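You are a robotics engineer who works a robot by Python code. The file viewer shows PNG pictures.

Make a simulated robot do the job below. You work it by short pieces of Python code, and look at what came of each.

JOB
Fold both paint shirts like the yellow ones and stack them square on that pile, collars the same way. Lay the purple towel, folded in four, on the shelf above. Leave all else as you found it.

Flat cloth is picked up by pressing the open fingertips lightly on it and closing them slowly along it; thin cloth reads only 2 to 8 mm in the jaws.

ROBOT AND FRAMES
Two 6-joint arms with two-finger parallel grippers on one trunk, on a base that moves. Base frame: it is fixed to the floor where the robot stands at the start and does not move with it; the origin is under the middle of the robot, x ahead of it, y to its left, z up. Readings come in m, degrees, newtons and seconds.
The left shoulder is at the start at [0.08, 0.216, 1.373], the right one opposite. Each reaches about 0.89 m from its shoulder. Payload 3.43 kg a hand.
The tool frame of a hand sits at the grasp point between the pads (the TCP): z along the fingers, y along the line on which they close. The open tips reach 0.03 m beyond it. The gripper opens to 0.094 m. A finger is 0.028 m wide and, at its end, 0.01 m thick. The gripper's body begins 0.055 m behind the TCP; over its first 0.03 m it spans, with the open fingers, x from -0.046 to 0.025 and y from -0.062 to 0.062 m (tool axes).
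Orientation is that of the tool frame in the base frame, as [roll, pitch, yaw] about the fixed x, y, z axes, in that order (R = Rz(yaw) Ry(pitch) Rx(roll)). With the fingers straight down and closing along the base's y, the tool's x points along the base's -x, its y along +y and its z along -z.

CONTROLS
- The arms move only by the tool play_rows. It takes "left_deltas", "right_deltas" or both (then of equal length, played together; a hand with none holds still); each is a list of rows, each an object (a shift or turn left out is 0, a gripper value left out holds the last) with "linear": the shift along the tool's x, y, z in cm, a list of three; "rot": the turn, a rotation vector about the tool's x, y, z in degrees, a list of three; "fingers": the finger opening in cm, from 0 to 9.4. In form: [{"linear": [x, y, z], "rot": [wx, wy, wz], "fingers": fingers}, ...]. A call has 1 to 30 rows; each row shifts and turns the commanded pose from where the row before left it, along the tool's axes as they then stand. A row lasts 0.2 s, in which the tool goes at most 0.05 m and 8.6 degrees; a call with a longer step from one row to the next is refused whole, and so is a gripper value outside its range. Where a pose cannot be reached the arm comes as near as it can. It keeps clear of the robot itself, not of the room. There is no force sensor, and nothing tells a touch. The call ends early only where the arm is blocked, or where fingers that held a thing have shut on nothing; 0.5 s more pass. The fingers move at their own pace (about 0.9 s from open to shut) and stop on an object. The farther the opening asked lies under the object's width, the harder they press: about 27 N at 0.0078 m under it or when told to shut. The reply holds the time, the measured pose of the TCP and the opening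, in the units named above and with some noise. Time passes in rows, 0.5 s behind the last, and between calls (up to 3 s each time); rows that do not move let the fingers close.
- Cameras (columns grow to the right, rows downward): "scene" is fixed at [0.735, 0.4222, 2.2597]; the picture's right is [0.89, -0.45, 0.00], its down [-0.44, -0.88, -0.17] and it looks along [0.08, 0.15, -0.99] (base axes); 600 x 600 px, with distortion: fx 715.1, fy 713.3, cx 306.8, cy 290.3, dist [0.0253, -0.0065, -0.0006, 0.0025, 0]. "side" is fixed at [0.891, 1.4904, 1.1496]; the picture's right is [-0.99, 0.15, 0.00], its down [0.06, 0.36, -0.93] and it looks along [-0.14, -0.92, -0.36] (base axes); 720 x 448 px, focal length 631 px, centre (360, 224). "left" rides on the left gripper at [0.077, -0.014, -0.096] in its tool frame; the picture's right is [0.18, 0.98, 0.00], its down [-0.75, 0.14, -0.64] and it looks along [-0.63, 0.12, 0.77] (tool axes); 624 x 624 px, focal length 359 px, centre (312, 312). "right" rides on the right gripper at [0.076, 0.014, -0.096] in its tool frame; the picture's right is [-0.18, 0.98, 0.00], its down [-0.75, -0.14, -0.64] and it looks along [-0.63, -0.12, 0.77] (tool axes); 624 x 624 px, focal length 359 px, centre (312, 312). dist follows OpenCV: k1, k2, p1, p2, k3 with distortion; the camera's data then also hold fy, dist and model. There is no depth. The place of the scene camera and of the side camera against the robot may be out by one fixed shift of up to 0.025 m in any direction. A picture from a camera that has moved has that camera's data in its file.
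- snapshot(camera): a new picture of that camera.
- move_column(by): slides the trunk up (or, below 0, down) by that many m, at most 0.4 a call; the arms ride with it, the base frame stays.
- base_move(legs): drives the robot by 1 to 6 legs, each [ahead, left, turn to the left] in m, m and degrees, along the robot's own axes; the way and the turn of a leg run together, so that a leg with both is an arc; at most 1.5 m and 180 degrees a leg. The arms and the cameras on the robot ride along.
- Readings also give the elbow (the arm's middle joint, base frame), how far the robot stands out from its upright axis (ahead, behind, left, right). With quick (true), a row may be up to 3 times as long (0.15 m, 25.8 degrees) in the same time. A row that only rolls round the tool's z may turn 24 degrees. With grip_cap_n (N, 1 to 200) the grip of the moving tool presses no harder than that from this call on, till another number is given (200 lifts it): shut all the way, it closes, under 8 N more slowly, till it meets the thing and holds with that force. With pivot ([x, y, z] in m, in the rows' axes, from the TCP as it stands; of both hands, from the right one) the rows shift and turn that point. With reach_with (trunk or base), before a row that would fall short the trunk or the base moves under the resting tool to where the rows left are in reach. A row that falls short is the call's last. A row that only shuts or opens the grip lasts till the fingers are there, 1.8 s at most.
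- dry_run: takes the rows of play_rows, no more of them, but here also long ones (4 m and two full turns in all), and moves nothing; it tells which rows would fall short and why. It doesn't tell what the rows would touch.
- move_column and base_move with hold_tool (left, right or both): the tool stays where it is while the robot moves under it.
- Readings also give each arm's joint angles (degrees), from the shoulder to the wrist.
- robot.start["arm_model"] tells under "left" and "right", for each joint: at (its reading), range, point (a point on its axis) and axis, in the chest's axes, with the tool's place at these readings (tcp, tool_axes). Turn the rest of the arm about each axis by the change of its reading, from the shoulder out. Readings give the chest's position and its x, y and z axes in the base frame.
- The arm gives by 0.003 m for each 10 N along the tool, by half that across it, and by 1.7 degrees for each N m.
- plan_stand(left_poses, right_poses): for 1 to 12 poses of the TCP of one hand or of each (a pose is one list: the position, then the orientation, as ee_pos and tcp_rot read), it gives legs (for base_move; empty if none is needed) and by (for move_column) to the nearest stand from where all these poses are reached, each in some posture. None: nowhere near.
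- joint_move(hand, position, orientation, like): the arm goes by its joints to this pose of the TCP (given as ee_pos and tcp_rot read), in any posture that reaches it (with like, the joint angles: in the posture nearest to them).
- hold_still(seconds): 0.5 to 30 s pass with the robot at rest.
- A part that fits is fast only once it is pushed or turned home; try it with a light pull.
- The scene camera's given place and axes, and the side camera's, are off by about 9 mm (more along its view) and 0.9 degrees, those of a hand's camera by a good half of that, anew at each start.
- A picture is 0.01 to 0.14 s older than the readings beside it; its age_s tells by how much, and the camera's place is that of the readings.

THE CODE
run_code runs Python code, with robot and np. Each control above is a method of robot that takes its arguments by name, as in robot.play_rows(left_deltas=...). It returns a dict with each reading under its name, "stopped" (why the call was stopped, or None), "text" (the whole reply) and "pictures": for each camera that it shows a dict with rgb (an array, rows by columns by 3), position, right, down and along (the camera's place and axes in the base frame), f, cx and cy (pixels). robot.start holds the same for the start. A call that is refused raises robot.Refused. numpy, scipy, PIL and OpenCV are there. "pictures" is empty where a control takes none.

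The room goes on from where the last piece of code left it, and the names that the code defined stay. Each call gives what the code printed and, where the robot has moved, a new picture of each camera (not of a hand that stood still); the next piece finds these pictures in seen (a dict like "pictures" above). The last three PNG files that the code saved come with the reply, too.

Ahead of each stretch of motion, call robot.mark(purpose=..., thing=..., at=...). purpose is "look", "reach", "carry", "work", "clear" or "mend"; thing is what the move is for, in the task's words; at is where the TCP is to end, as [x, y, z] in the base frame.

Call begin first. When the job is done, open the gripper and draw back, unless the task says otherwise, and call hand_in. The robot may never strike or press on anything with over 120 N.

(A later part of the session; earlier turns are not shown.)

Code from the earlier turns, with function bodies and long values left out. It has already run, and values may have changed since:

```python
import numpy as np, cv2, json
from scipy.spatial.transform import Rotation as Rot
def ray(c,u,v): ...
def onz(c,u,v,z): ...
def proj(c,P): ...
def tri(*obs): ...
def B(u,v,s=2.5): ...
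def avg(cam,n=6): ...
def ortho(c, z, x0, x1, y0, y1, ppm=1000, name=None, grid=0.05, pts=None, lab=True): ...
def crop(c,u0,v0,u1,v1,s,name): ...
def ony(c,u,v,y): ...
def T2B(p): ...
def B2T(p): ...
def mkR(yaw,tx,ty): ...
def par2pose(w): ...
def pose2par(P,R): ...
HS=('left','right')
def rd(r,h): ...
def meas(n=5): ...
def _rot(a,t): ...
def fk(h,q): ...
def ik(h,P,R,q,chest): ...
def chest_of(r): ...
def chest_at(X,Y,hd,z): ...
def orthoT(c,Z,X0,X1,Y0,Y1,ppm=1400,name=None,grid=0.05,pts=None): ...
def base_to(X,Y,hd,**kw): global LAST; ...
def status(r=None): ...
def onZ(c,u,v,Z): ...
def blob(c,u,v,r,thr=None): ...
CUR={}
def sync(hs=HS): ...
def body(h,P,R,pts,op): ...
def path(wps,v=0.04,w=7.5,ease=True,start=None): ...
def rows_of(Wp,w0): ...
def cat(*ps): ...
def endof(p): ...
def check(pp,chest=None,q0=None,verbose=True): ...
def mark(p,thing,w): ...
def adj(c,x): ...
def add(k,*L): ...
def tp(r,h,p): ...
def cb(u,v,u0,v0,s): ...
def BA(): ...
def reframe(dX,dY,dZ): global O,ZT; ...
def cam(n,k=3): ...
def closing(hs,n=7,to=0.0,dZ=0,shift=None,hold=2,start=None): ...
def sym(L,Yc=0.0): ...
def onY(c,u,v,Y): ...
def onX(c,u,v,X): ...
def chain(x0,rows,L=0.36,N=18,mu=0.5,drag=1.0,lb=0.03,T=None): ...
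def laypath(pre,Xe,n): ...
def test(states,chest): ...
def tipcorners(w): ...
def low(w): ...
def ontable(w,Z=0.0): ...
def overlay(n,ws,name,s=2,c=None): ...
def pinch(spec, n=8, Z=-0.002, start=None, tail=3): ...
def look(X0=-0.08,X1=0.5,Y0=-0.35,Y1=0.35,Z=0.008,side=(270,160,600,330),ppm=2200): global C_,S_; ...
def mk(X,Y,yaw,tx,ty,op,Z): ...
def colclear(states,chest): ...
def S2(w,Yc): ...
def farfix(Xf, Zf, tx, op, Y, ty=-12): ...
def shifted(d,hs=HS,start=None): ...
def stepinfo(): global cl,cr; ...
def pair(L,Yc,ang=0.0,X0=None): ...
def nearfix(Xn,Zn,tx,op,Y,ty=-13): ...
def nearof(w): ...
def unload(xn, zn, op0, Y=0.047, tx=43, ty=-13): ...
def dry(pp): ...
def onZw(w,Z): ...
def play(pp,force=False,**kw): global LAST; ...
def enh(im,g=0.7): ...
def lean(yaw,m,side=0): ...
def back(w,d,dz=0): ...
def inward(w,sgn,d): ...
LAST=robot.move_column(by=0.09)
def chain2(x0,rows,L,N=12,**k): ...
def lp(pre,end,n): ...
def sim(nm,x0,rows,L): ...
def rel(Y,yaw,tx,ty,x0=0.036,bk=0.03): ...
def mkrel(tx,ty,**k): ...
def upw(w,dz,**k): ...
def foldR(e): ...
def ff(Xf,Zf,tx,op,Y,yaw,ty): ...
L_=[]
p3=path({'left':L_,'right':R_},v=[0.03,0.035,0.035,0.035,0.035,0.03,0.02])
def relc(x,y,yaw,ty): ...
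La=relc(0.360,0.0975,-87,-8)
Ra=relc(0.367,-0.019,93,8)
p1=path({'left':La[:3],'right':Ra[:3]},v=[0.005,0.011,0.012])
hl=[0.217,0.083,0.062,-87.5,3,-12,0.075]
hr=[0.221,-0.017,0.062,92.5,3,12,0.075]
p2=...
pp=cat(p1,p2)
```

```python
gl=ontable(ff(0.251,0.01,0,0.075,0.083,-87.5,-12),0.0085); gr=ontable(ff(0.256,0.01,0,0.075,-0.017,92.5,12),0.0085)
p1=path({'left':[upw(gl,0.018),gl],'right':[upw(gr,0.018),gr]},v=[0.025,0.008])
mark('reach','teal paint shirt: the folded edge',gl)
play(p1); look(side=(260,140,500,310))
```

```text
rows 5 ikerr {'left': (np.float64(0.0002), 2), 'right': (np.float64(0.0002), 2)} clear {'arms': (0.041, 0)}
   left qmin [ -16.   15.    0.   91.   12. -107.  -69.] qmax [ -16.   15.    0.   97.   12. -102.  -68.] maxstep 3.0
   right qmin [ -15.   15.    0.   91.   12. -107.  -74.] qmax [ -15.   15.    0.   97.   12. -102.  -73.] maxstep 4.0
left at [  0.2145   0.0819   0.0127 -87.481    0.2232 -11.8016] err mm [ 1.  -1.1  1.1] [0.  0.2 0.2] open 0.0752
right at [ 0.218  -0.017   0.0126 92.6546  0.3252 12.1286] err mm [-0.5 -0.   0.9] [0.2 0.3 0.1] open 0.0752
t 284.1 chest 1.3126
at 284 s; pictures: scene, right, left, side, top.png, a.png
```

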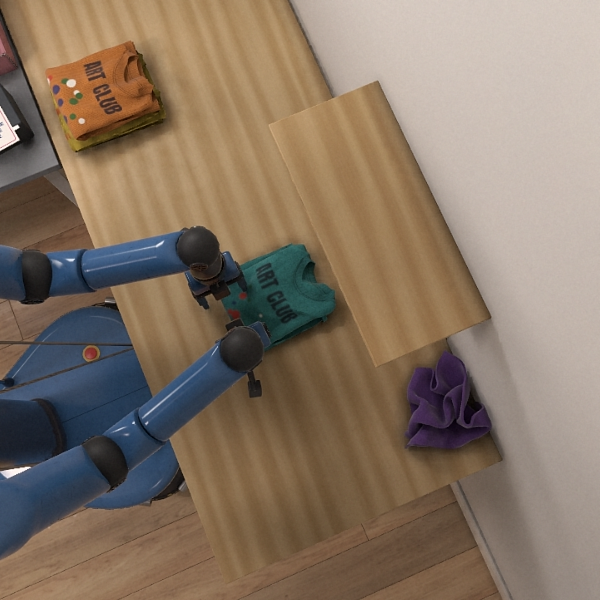

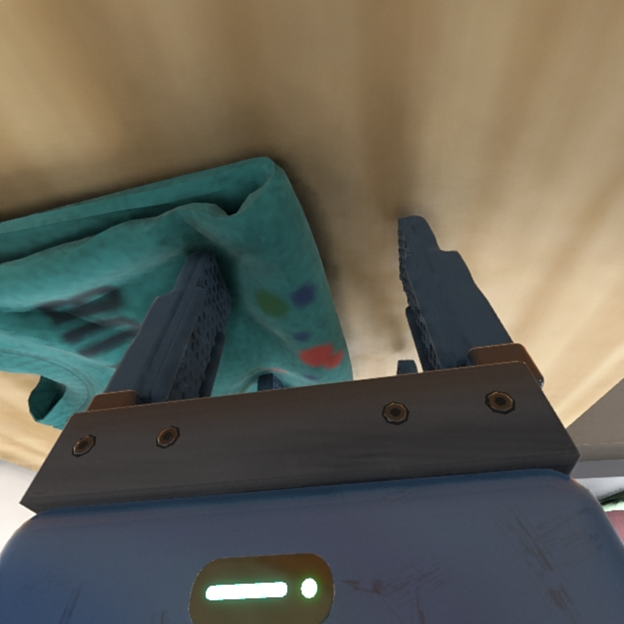

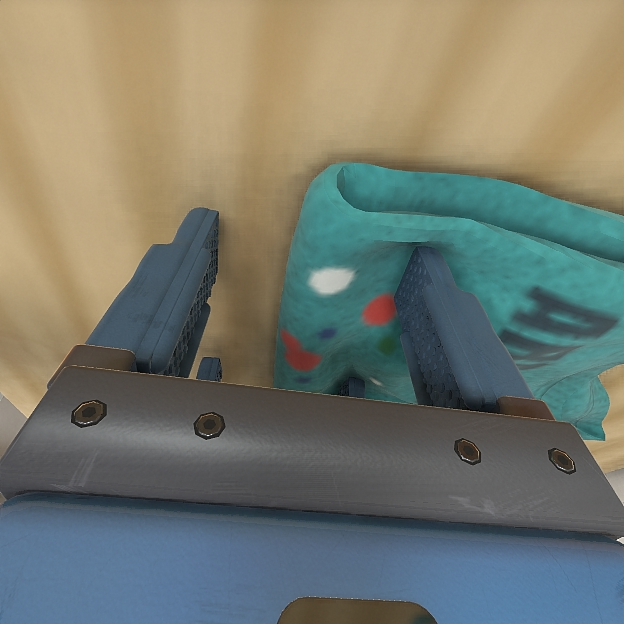

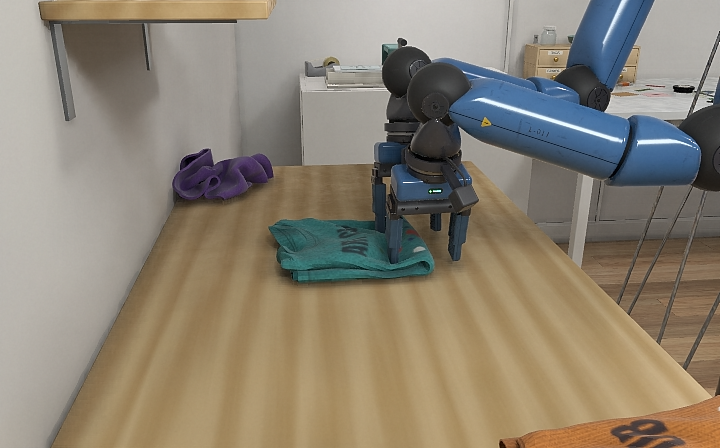

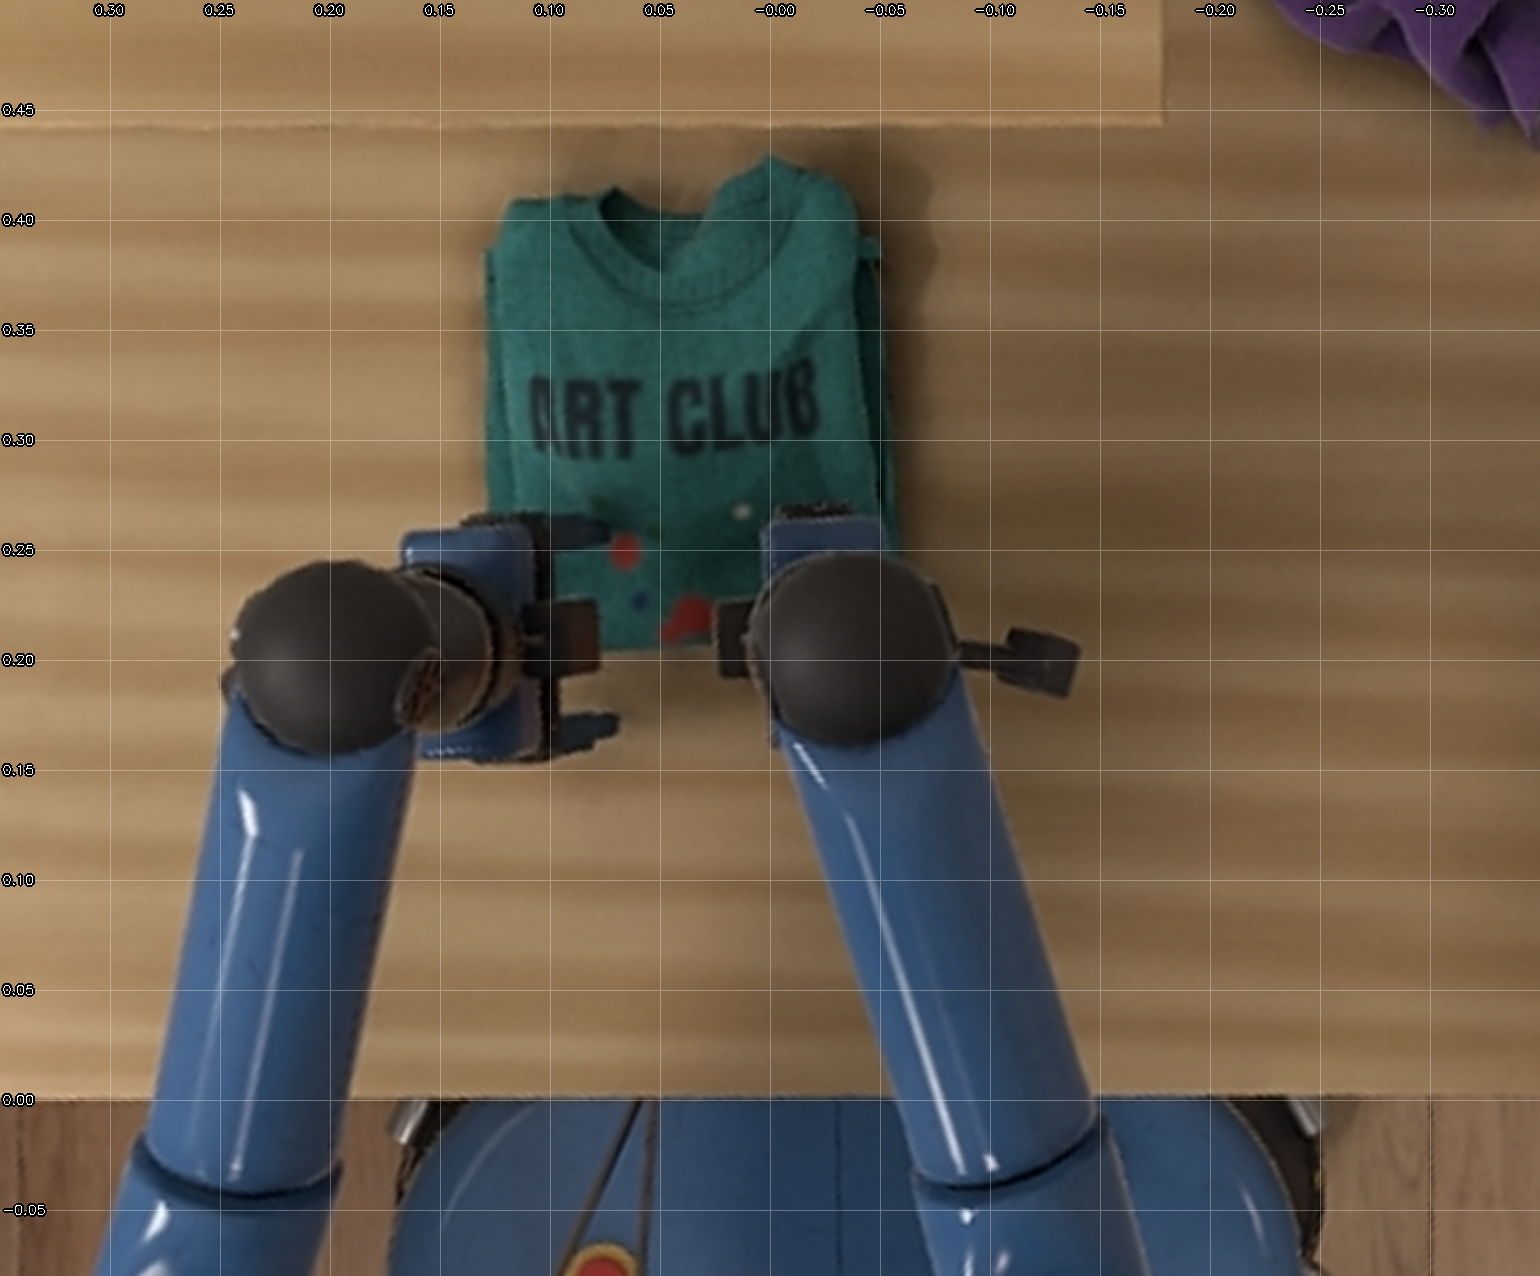

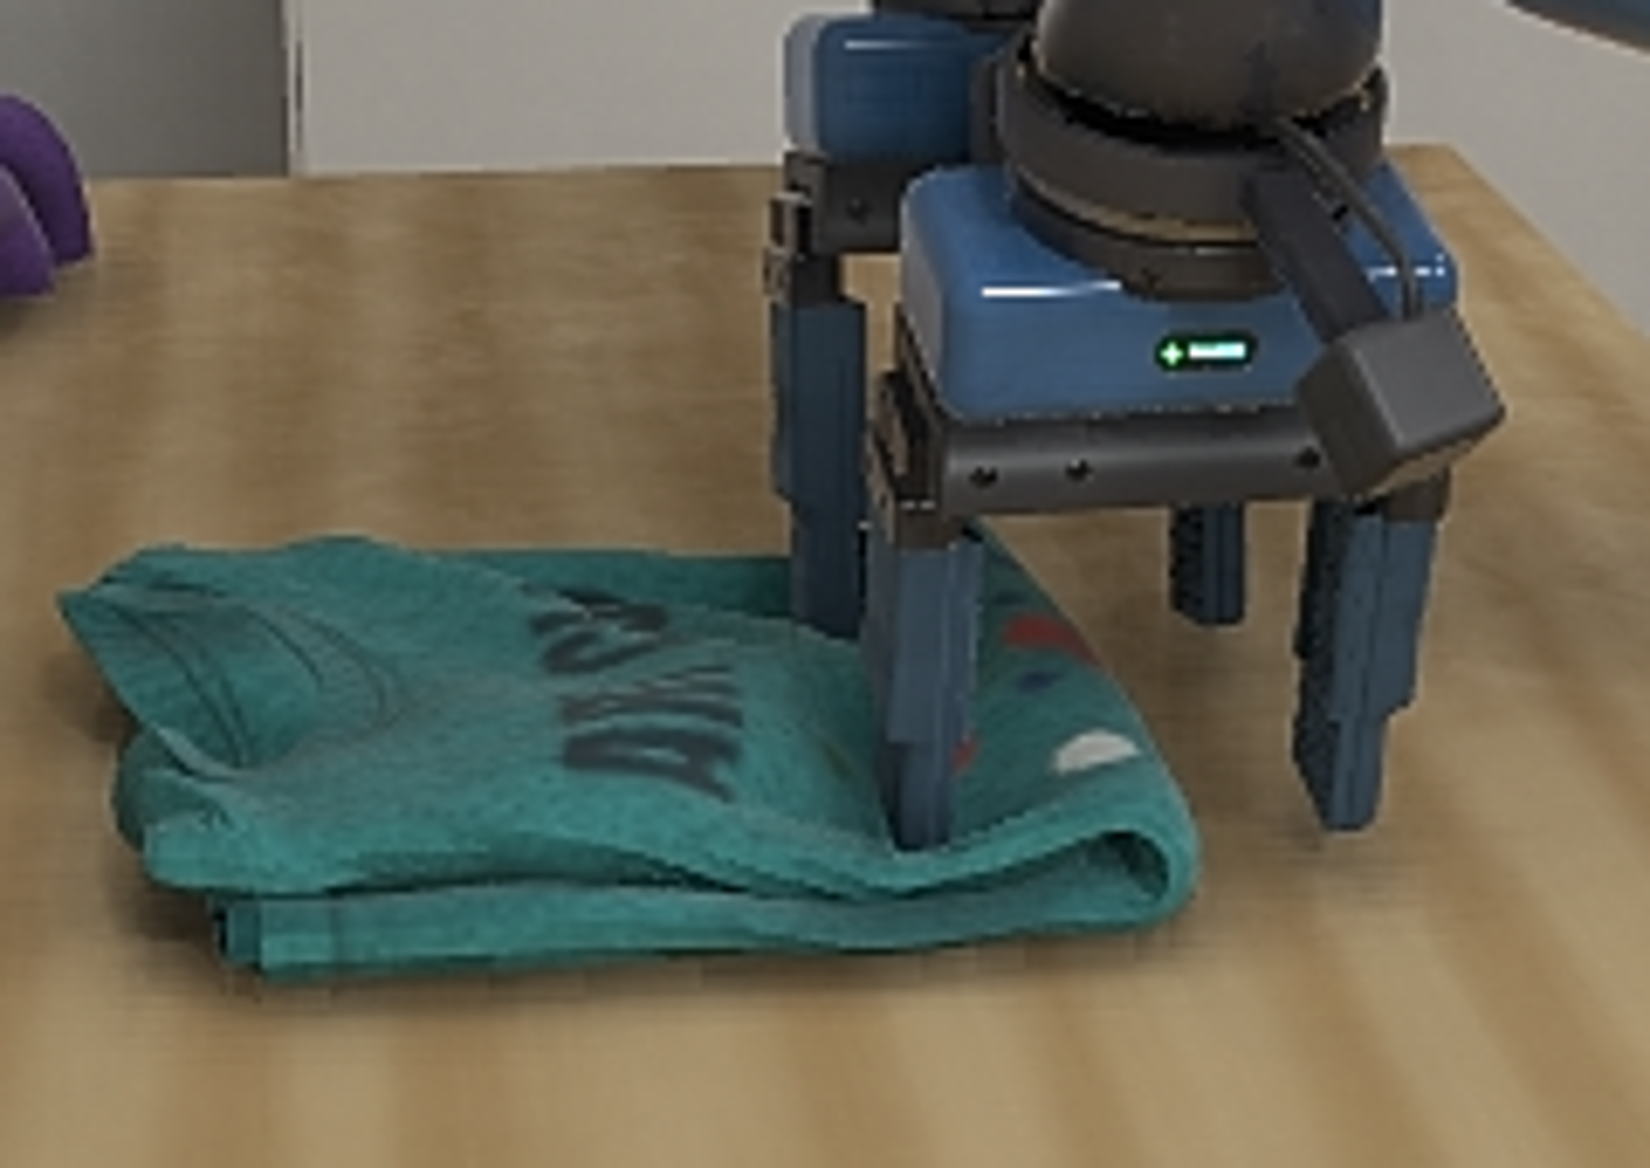

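```python
def ride(X,Y,hd,**kw):
    x0,y0,h0=LAST['robot x, y, heading']; old={h:par2pose(CUR[h]) for h in HS}
    base_to(X,Y,hd,**kw); x1,y1,h1=LAST['robot x, y, heading']; Rz=Rot.from_euler('z',h1-h0,degrees=True).as_matrix()
    for h in HS:
        P,R=old[h]; P=Rz@(P-[x0,y0,0])+[x1,y1,0]; w=np.r_[pose2par(P,Rz@R),CUR[h][6]]; w[3]+=360*round((CUR[h][3]-w[3])/360); CUR[h]=w
    status(); print({h:CUR[h].round(4) for h in HS})
mark('carry','teal paint shirt: slide it to the table edge',[0.11,0.033,0.012,0,0,0,0])
ride(-0.40,0.033,0.75); look(side=(330,140,620,310))
```

```text
left [  0.1065   0.0854   0.0121 -87.381    0.2438 -11.8012] open 0.0752 q [-16.1, 14.8, 0.0, 91.0, 11.6, -102.1, -69.2]
right [ 0.1104 -0.0138  0.0119 92.6546  0.3252 12.1286] open 0.0752 q [-14.6, 14.5, 0.0, 91.3, 11.9, -102.0, -74.6]
t 286.1 base T [-0.4042  0.0371] 0.95 chest z 1.3125 stopped None
{'left': array([  0.1013,   0.0915,   0.0116, -87.3   ,   0.0419, -11.9999,   0.075 ]), 'right': array([ 0.1067, -0.0085,  0.0116, 92.7   , -0.0419, 11.9999,  0.075 ])}
at 286 s; pictures: scene, right, left, side, top.png, a.png
```

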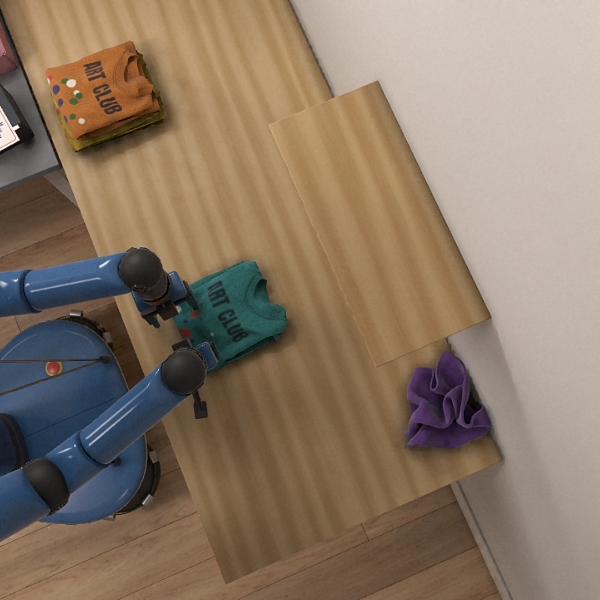

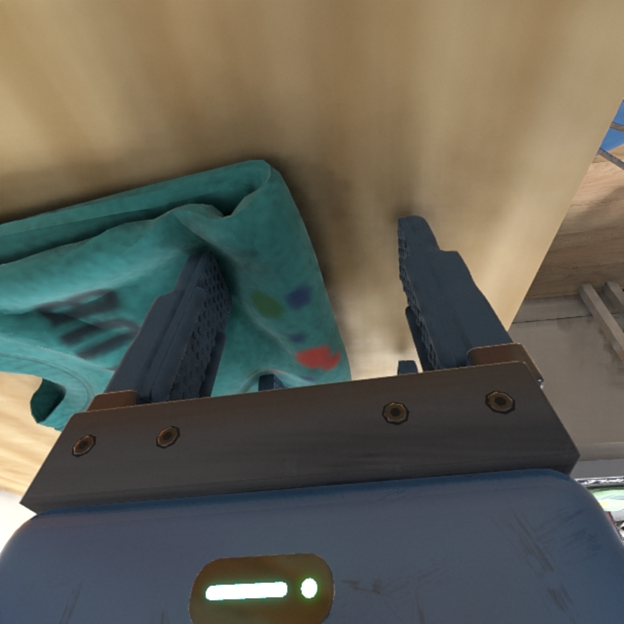

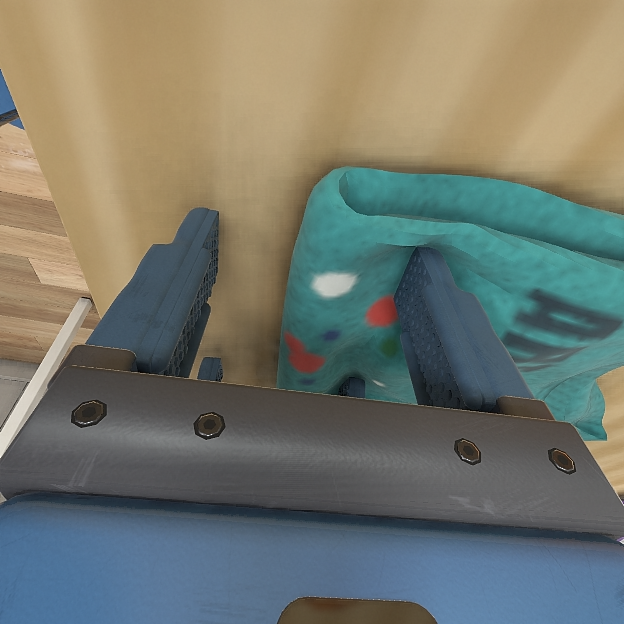

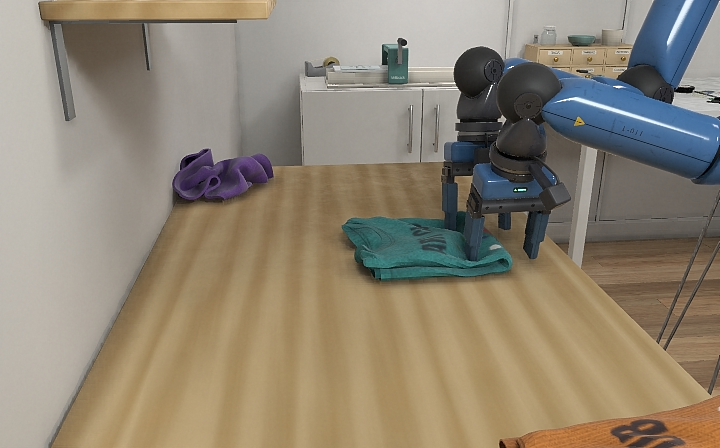

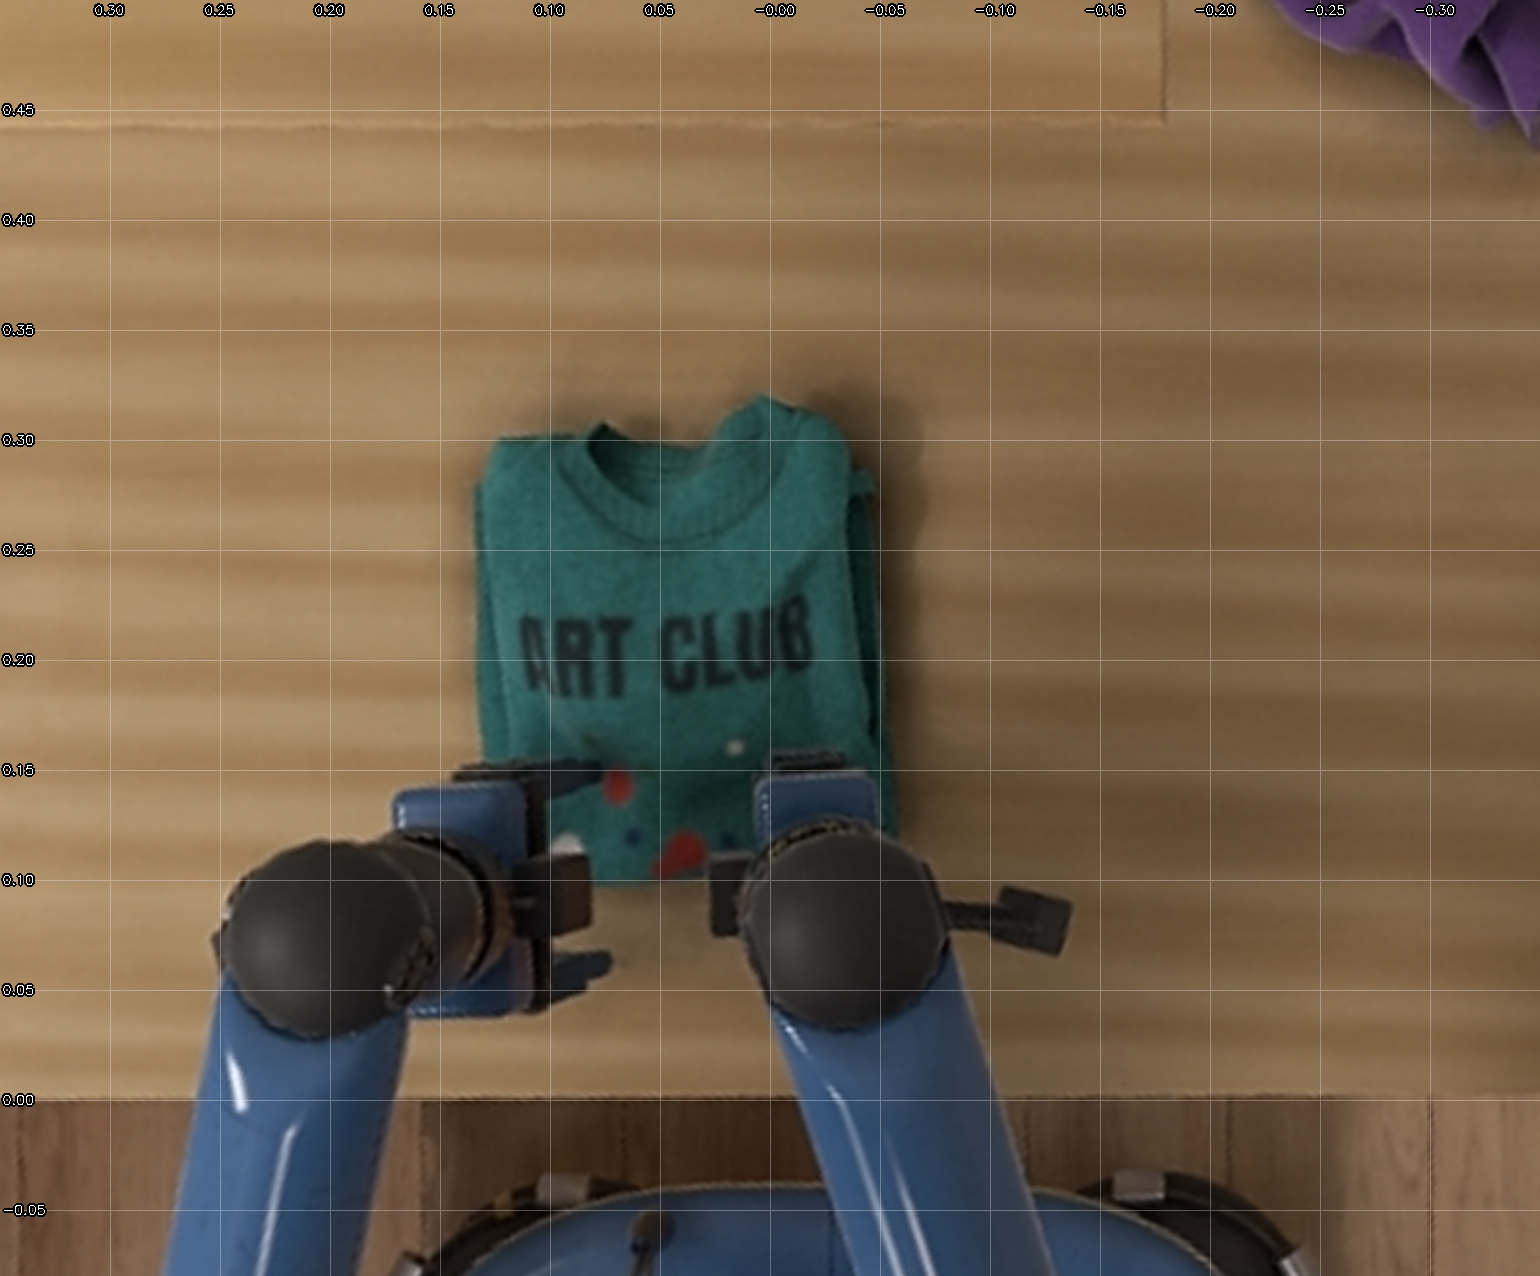

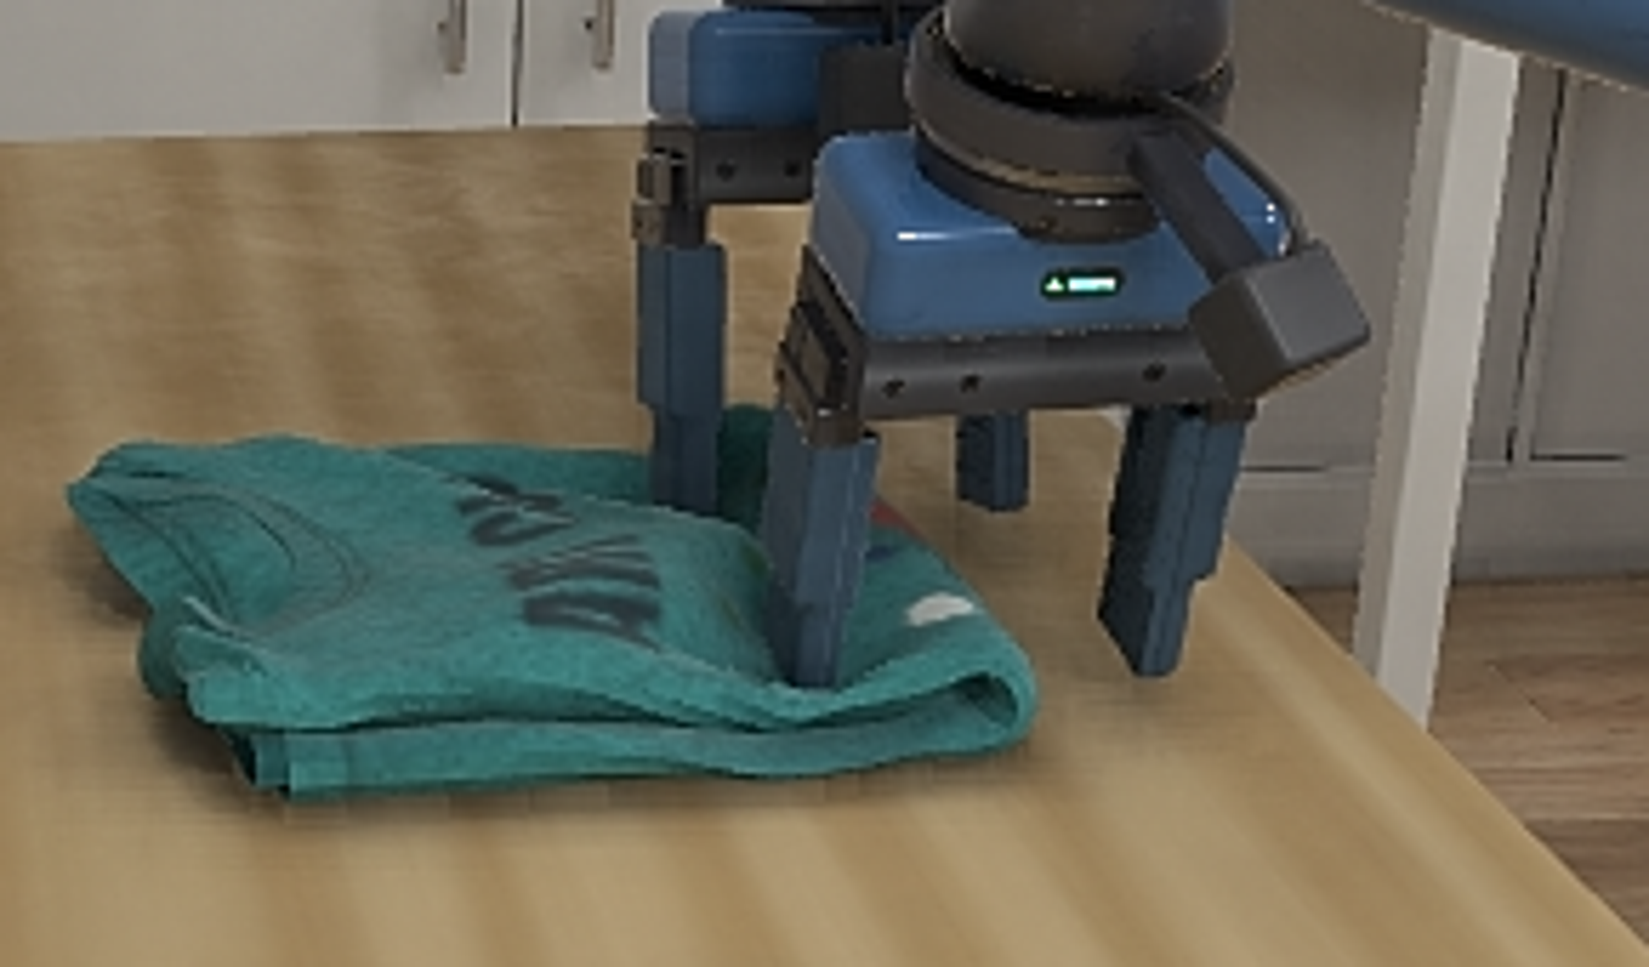

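```python
sync()
for h in HS: CUR[h][2]-=0.0005
print(CUR)
Yc=0.036
def both(Xf,Zf,tx,op): return {'left':ff(Xf,Zf,tx,op,Yc+0.0495,-90,-12),'right':ff(Xf,Zf,tx,op,Yc-0.0495,90,12)}
W=[both(0.075,0.0115,0,0.075),both(0.045,0.0115,2,0.075),both(0.005,0.012,12,0.075),both(0.004,0.014,28,0.075),both(0.003,0.018,46,0.075),both(0.003,0.022,63,0.075)]
p1=path({h:[w[h] for w in W] for h in HS},v=0.022,w=7)
check(p1); print(dry(p1)['text'][:200])
for w in p1['left']:
    tc=np.array(tipcorners(w)).reshape(-1,3); o=np.argsort(tc[:,0]); n_=tc[o[:4]]; f_=tc[o[4:]]
    print(w[[0,2,4]].round(3),'near Xmax %.3f Zmin %.4f | far Xmin %.3f Zmin %.4f'%(n_[:,0].max(),n_[:,2].min(),f_[:,0].min(),f_[:,2].min()))
```

```text
{'left': array([  0.1065,   0.0854,   0.0116, -87.381 ,   0.2438, -11.8012,   0.075 ]), 'right': array([ 0.1104, -0.0138,  0.0114, 92.6546,  0.3252, 12.1286,  0.075 ])}
rows 15 ikerr {'left': (np.float64(0.0002), 12), 'right': (np.float64(0.0002), 0)} clear {'arms': (0.032, 14)}
   left qmin [ -52.  -29.    0.   93.  -65. -105.  -70.] qmax [-16.  13.   0. 122.  12. -40.  -1.] maxstep 16.0
   right qmin [ -52.  -29.    0.   93.  -65. -105.  -73.] qmax [-15.  13.   0. 122.  12. -41.   1.] maxstep 15.0
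every row is in reach
[0.097 0.012 0.151] near Xmax 0.059 Zmin 0.0091 | far Xmin 0.135 Zmin 0.0088
[0.076 0.012 0.042] near Xmax 0.038 Zmin 0.0090 | far Xmin 0.115 Zmin 0.0088
[0.056 0.012 0.004] near Xmax 0.017 Zmin 0.0089 | far Xmin 0.094 Zmin 0.0088
[0.035 0.011 0.024] near Xmax -0.004 Zmin 0.0088 | far Xmin 0.073 Zmin 0.0088
[0.013 0.011 1.434] near Xmax -0.025 Zmin 0.0067 | far Xmin 0.052 Zmin 0.0088
[-0.012  0.008  5.07 ] near Xmax -0.050 Zmin 0.0015 | far Xmin 0.026 Zmin 0.0089
[-0.031  0.005 11.411] near Xmax -0.069 Zmin -0.0073 | far Xmin 0.006 Zmin 0.0094
[-0.031  0.001 17.949] near Xmax -0.067 Zmin -0.0159 | far Xmin 0.005 Zmin 0.0101
[-0.03  -0.002 25.066] near Xmax -0.064 Zmin -0.0246 | far Xmin 0.005 Zmin 0.0112
[-0.028 -0.005 32.005] near Xmax -0.060 Zmin -0.0321 | far Xmin 0.004 Zmin 0.0126
[-0.026 -0.007 38.893] near Xmax -0.055 Zmin -0.0387 | far Xmin 0.003 Zmin 0.0142
[-0.023 -0.009 45.781] near Xmax -0.049 Zmin -0.0444 | far Xmin 0.003 Zmin 0.0160
[-0.02  -0.01  52.668] near Xmax -0.042 Zmin -0.0492 | far Xmin 0.002 Zmin 0.0179
[-0.016 -0.011 59.556] near Xmax -0.034 Zmin -0.0531 | far Xmin 0.002 Zmin 0.0196
[-0.014 -0.011 63.   ] near Xmax -0.030 Zmin -0.0547 | far Xmin 0.002 Zmin 0.0204
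at 286 s; pictures: scene, side
```

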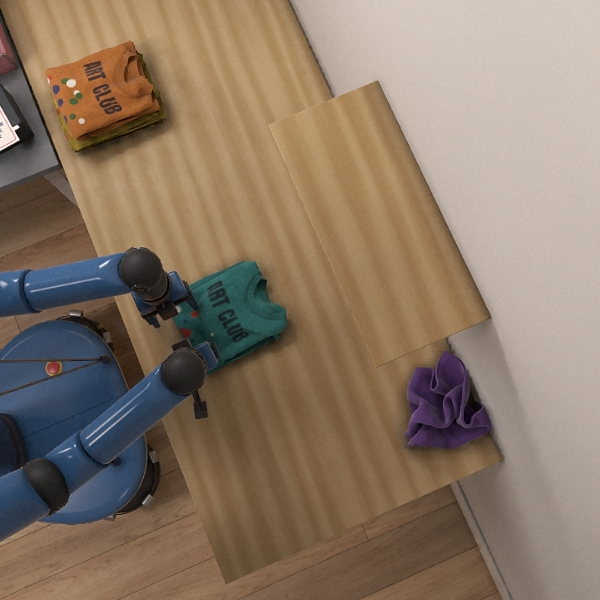

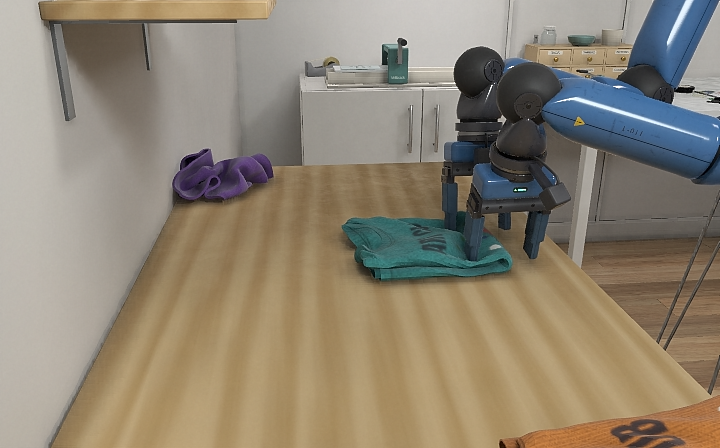

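```python
mark('carry','teal paint shirt: slide it to the table edge',W[-1]['left'])
play(p1); look(X0=-0.15,X1=0.3,side=(440,170,700,330))
```

```text
rows 15 ikerr {'left': (np.float64(0.0002), 12), 'right': (np.float64(0.0002), 0)} clear {'arms': (0.032, 14)}
   left qmin [ -52.  -29.    0.   93.  -65. -105.  -70.] qmax [-16.  13.   0. 122.  12. -40.  -1.] maxstep 16.0
   right qmin [ -52.  -29.    0.   93.  -65. -105.  -73.] qmax [-15.  13.   0. 122.  12. -41.   1.] maxstep 15.0
left at [ -0.0139   0.0857  -0.0103 -90.0664  63.1217 -12.3434] err mm [0.1 0.2 1.1] [-0.1  0.1 -0.3] open 0.0752
right at [-0.0142 -0.0147 -0.0108 90.1008 62.7669 11.9769] err mm [-0.2 -1.2  0.6] [ 0.1 -0.2 -0. ] open 0.0754
t 290.3 chest 1.3125
at 290 s; pictures: scene, right, left, side, top.png, a.png
```

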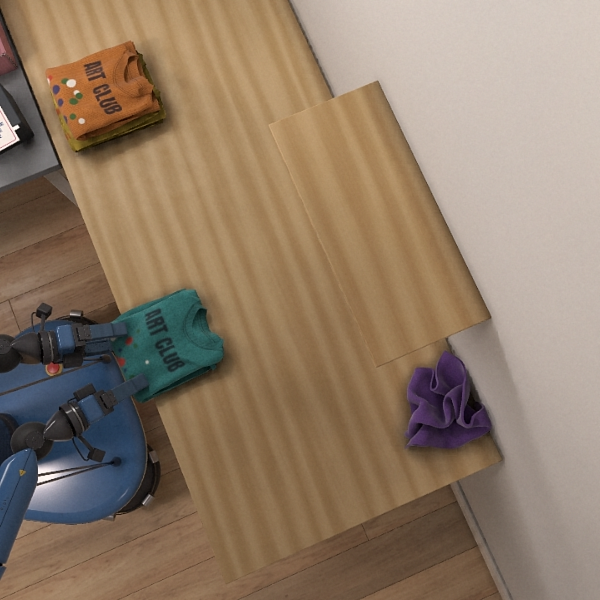

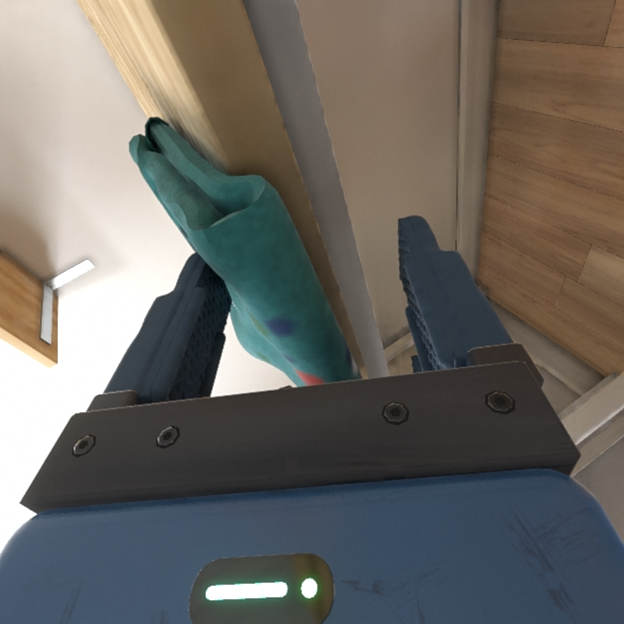

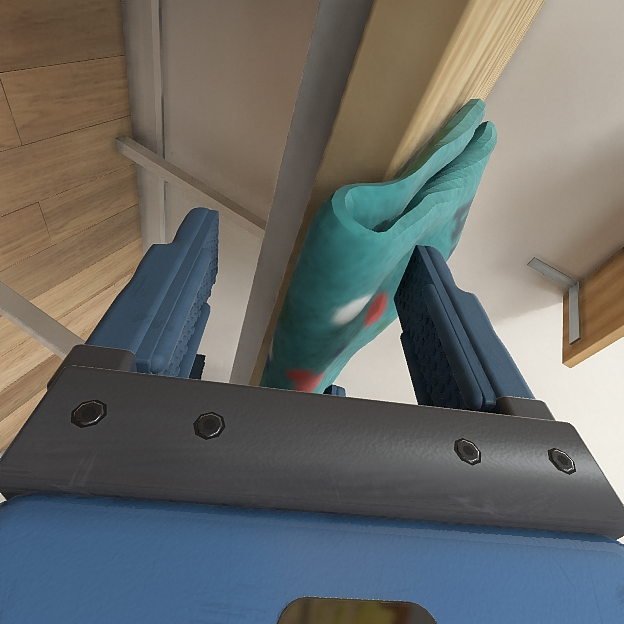

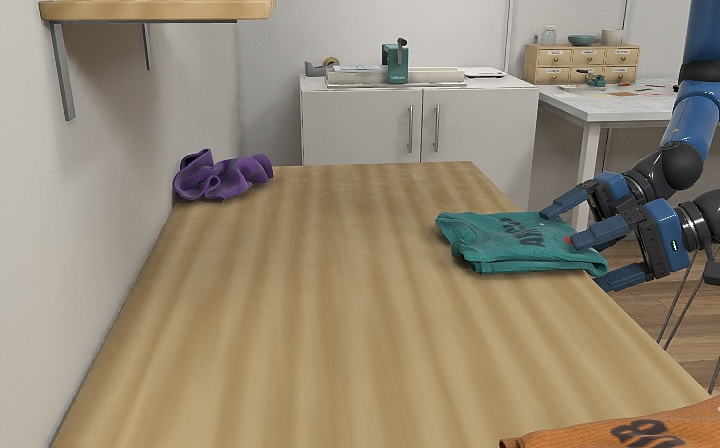

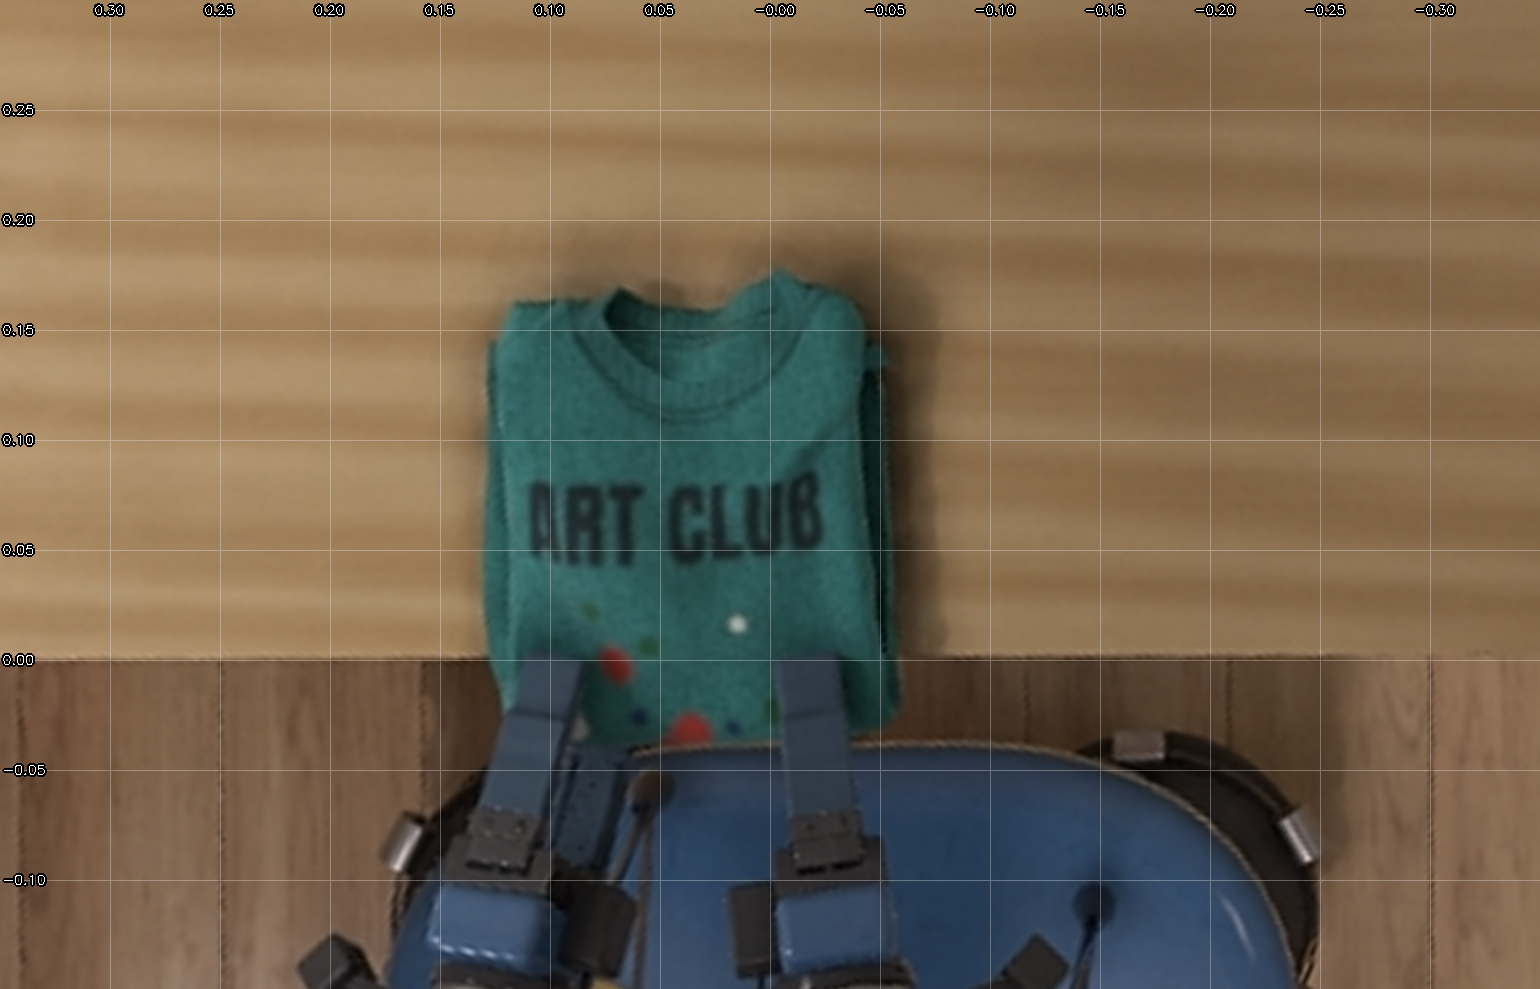

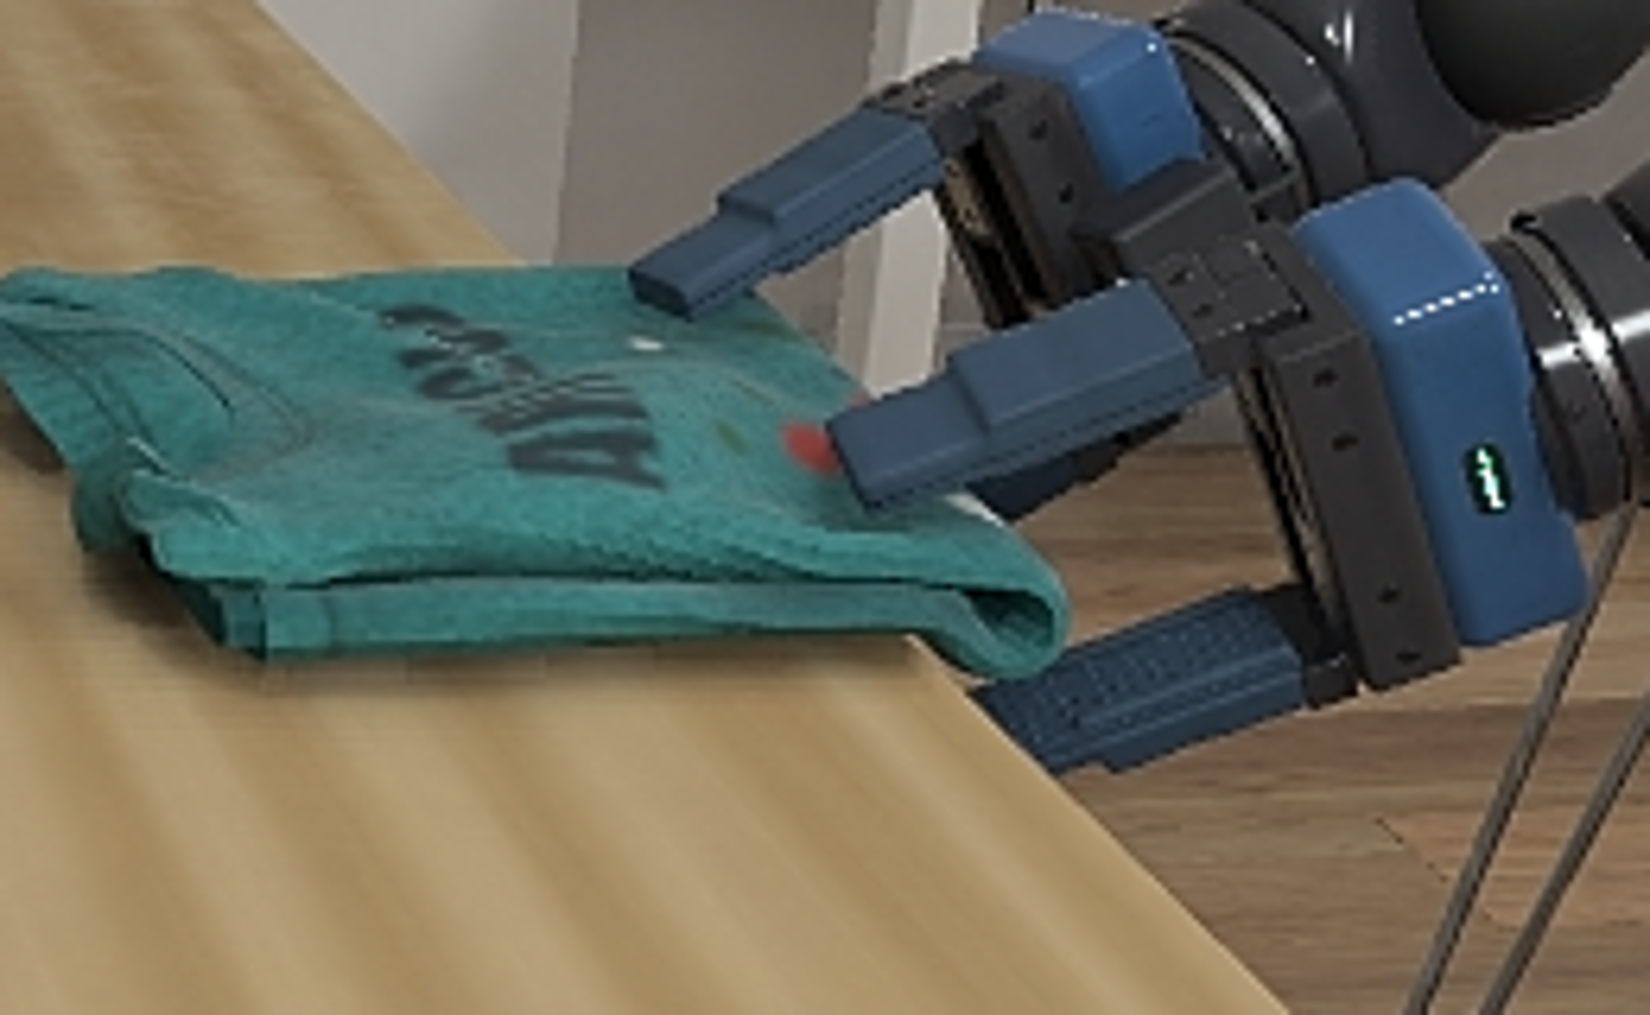

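```python
ops=[0.064,0.053,0.042,0.031,0.020,0.010,0,0,0]; gs=[0.075,0.064,0.053,0.042,0.031,0.020,0.012,0.009,0.009]
p2={h:[] for h in HS}
for i,(o,g) in enumerate(zip(ops,gs)):
    b=both(0.003,0.022,63,g)
    for h in HS: w=b[h]; w[6]=o; w[2]+=0.00011*(i%2); p2[h].append(w)
p2={h:np.array(p2[h]) for h in HS}
mark('reach','teal paint shirt: grip the folded edge',p2['left'][-1])
play(p2); look(X0=-0.15,X1=0.3,side=(440,170,700,330))
```

```text
rows 9 ikerr {'left': (np.float64(0.0001), 8), 'right': (np.float64(0.0001), 8)} clear {'arms': (0.032, 8)}
   left qmin [-52. -28.   0. 106. -65. -40. -11.] qmax [-48. -28.   0. 111. -57. -40.  -1.] maxstep 2.0
   right qmin [-52. -29.   0. 106. -65. -41. -10.] qmax [-48. -29.   0. 112. -58. -41.   1.] maxstep 2.0
left at [  0.0012   0.0853   0.0188 -89.6784  63.1054 -11.9076] err mm [ 0.2 -0.2  0.8] [0.3 0.1 0.1] open 0.0097
right at [ 0.0003 -0.0143  0.0185 90.2892 62.8255 12.192 ] err mm [-0.7 -0.8  0.6] [ 0.3 -0.2  0.2] open 0.0101
t 293.0 chest 1.3125
at 293 s; pictures: scene, right, left, side, top.png, a.png
```

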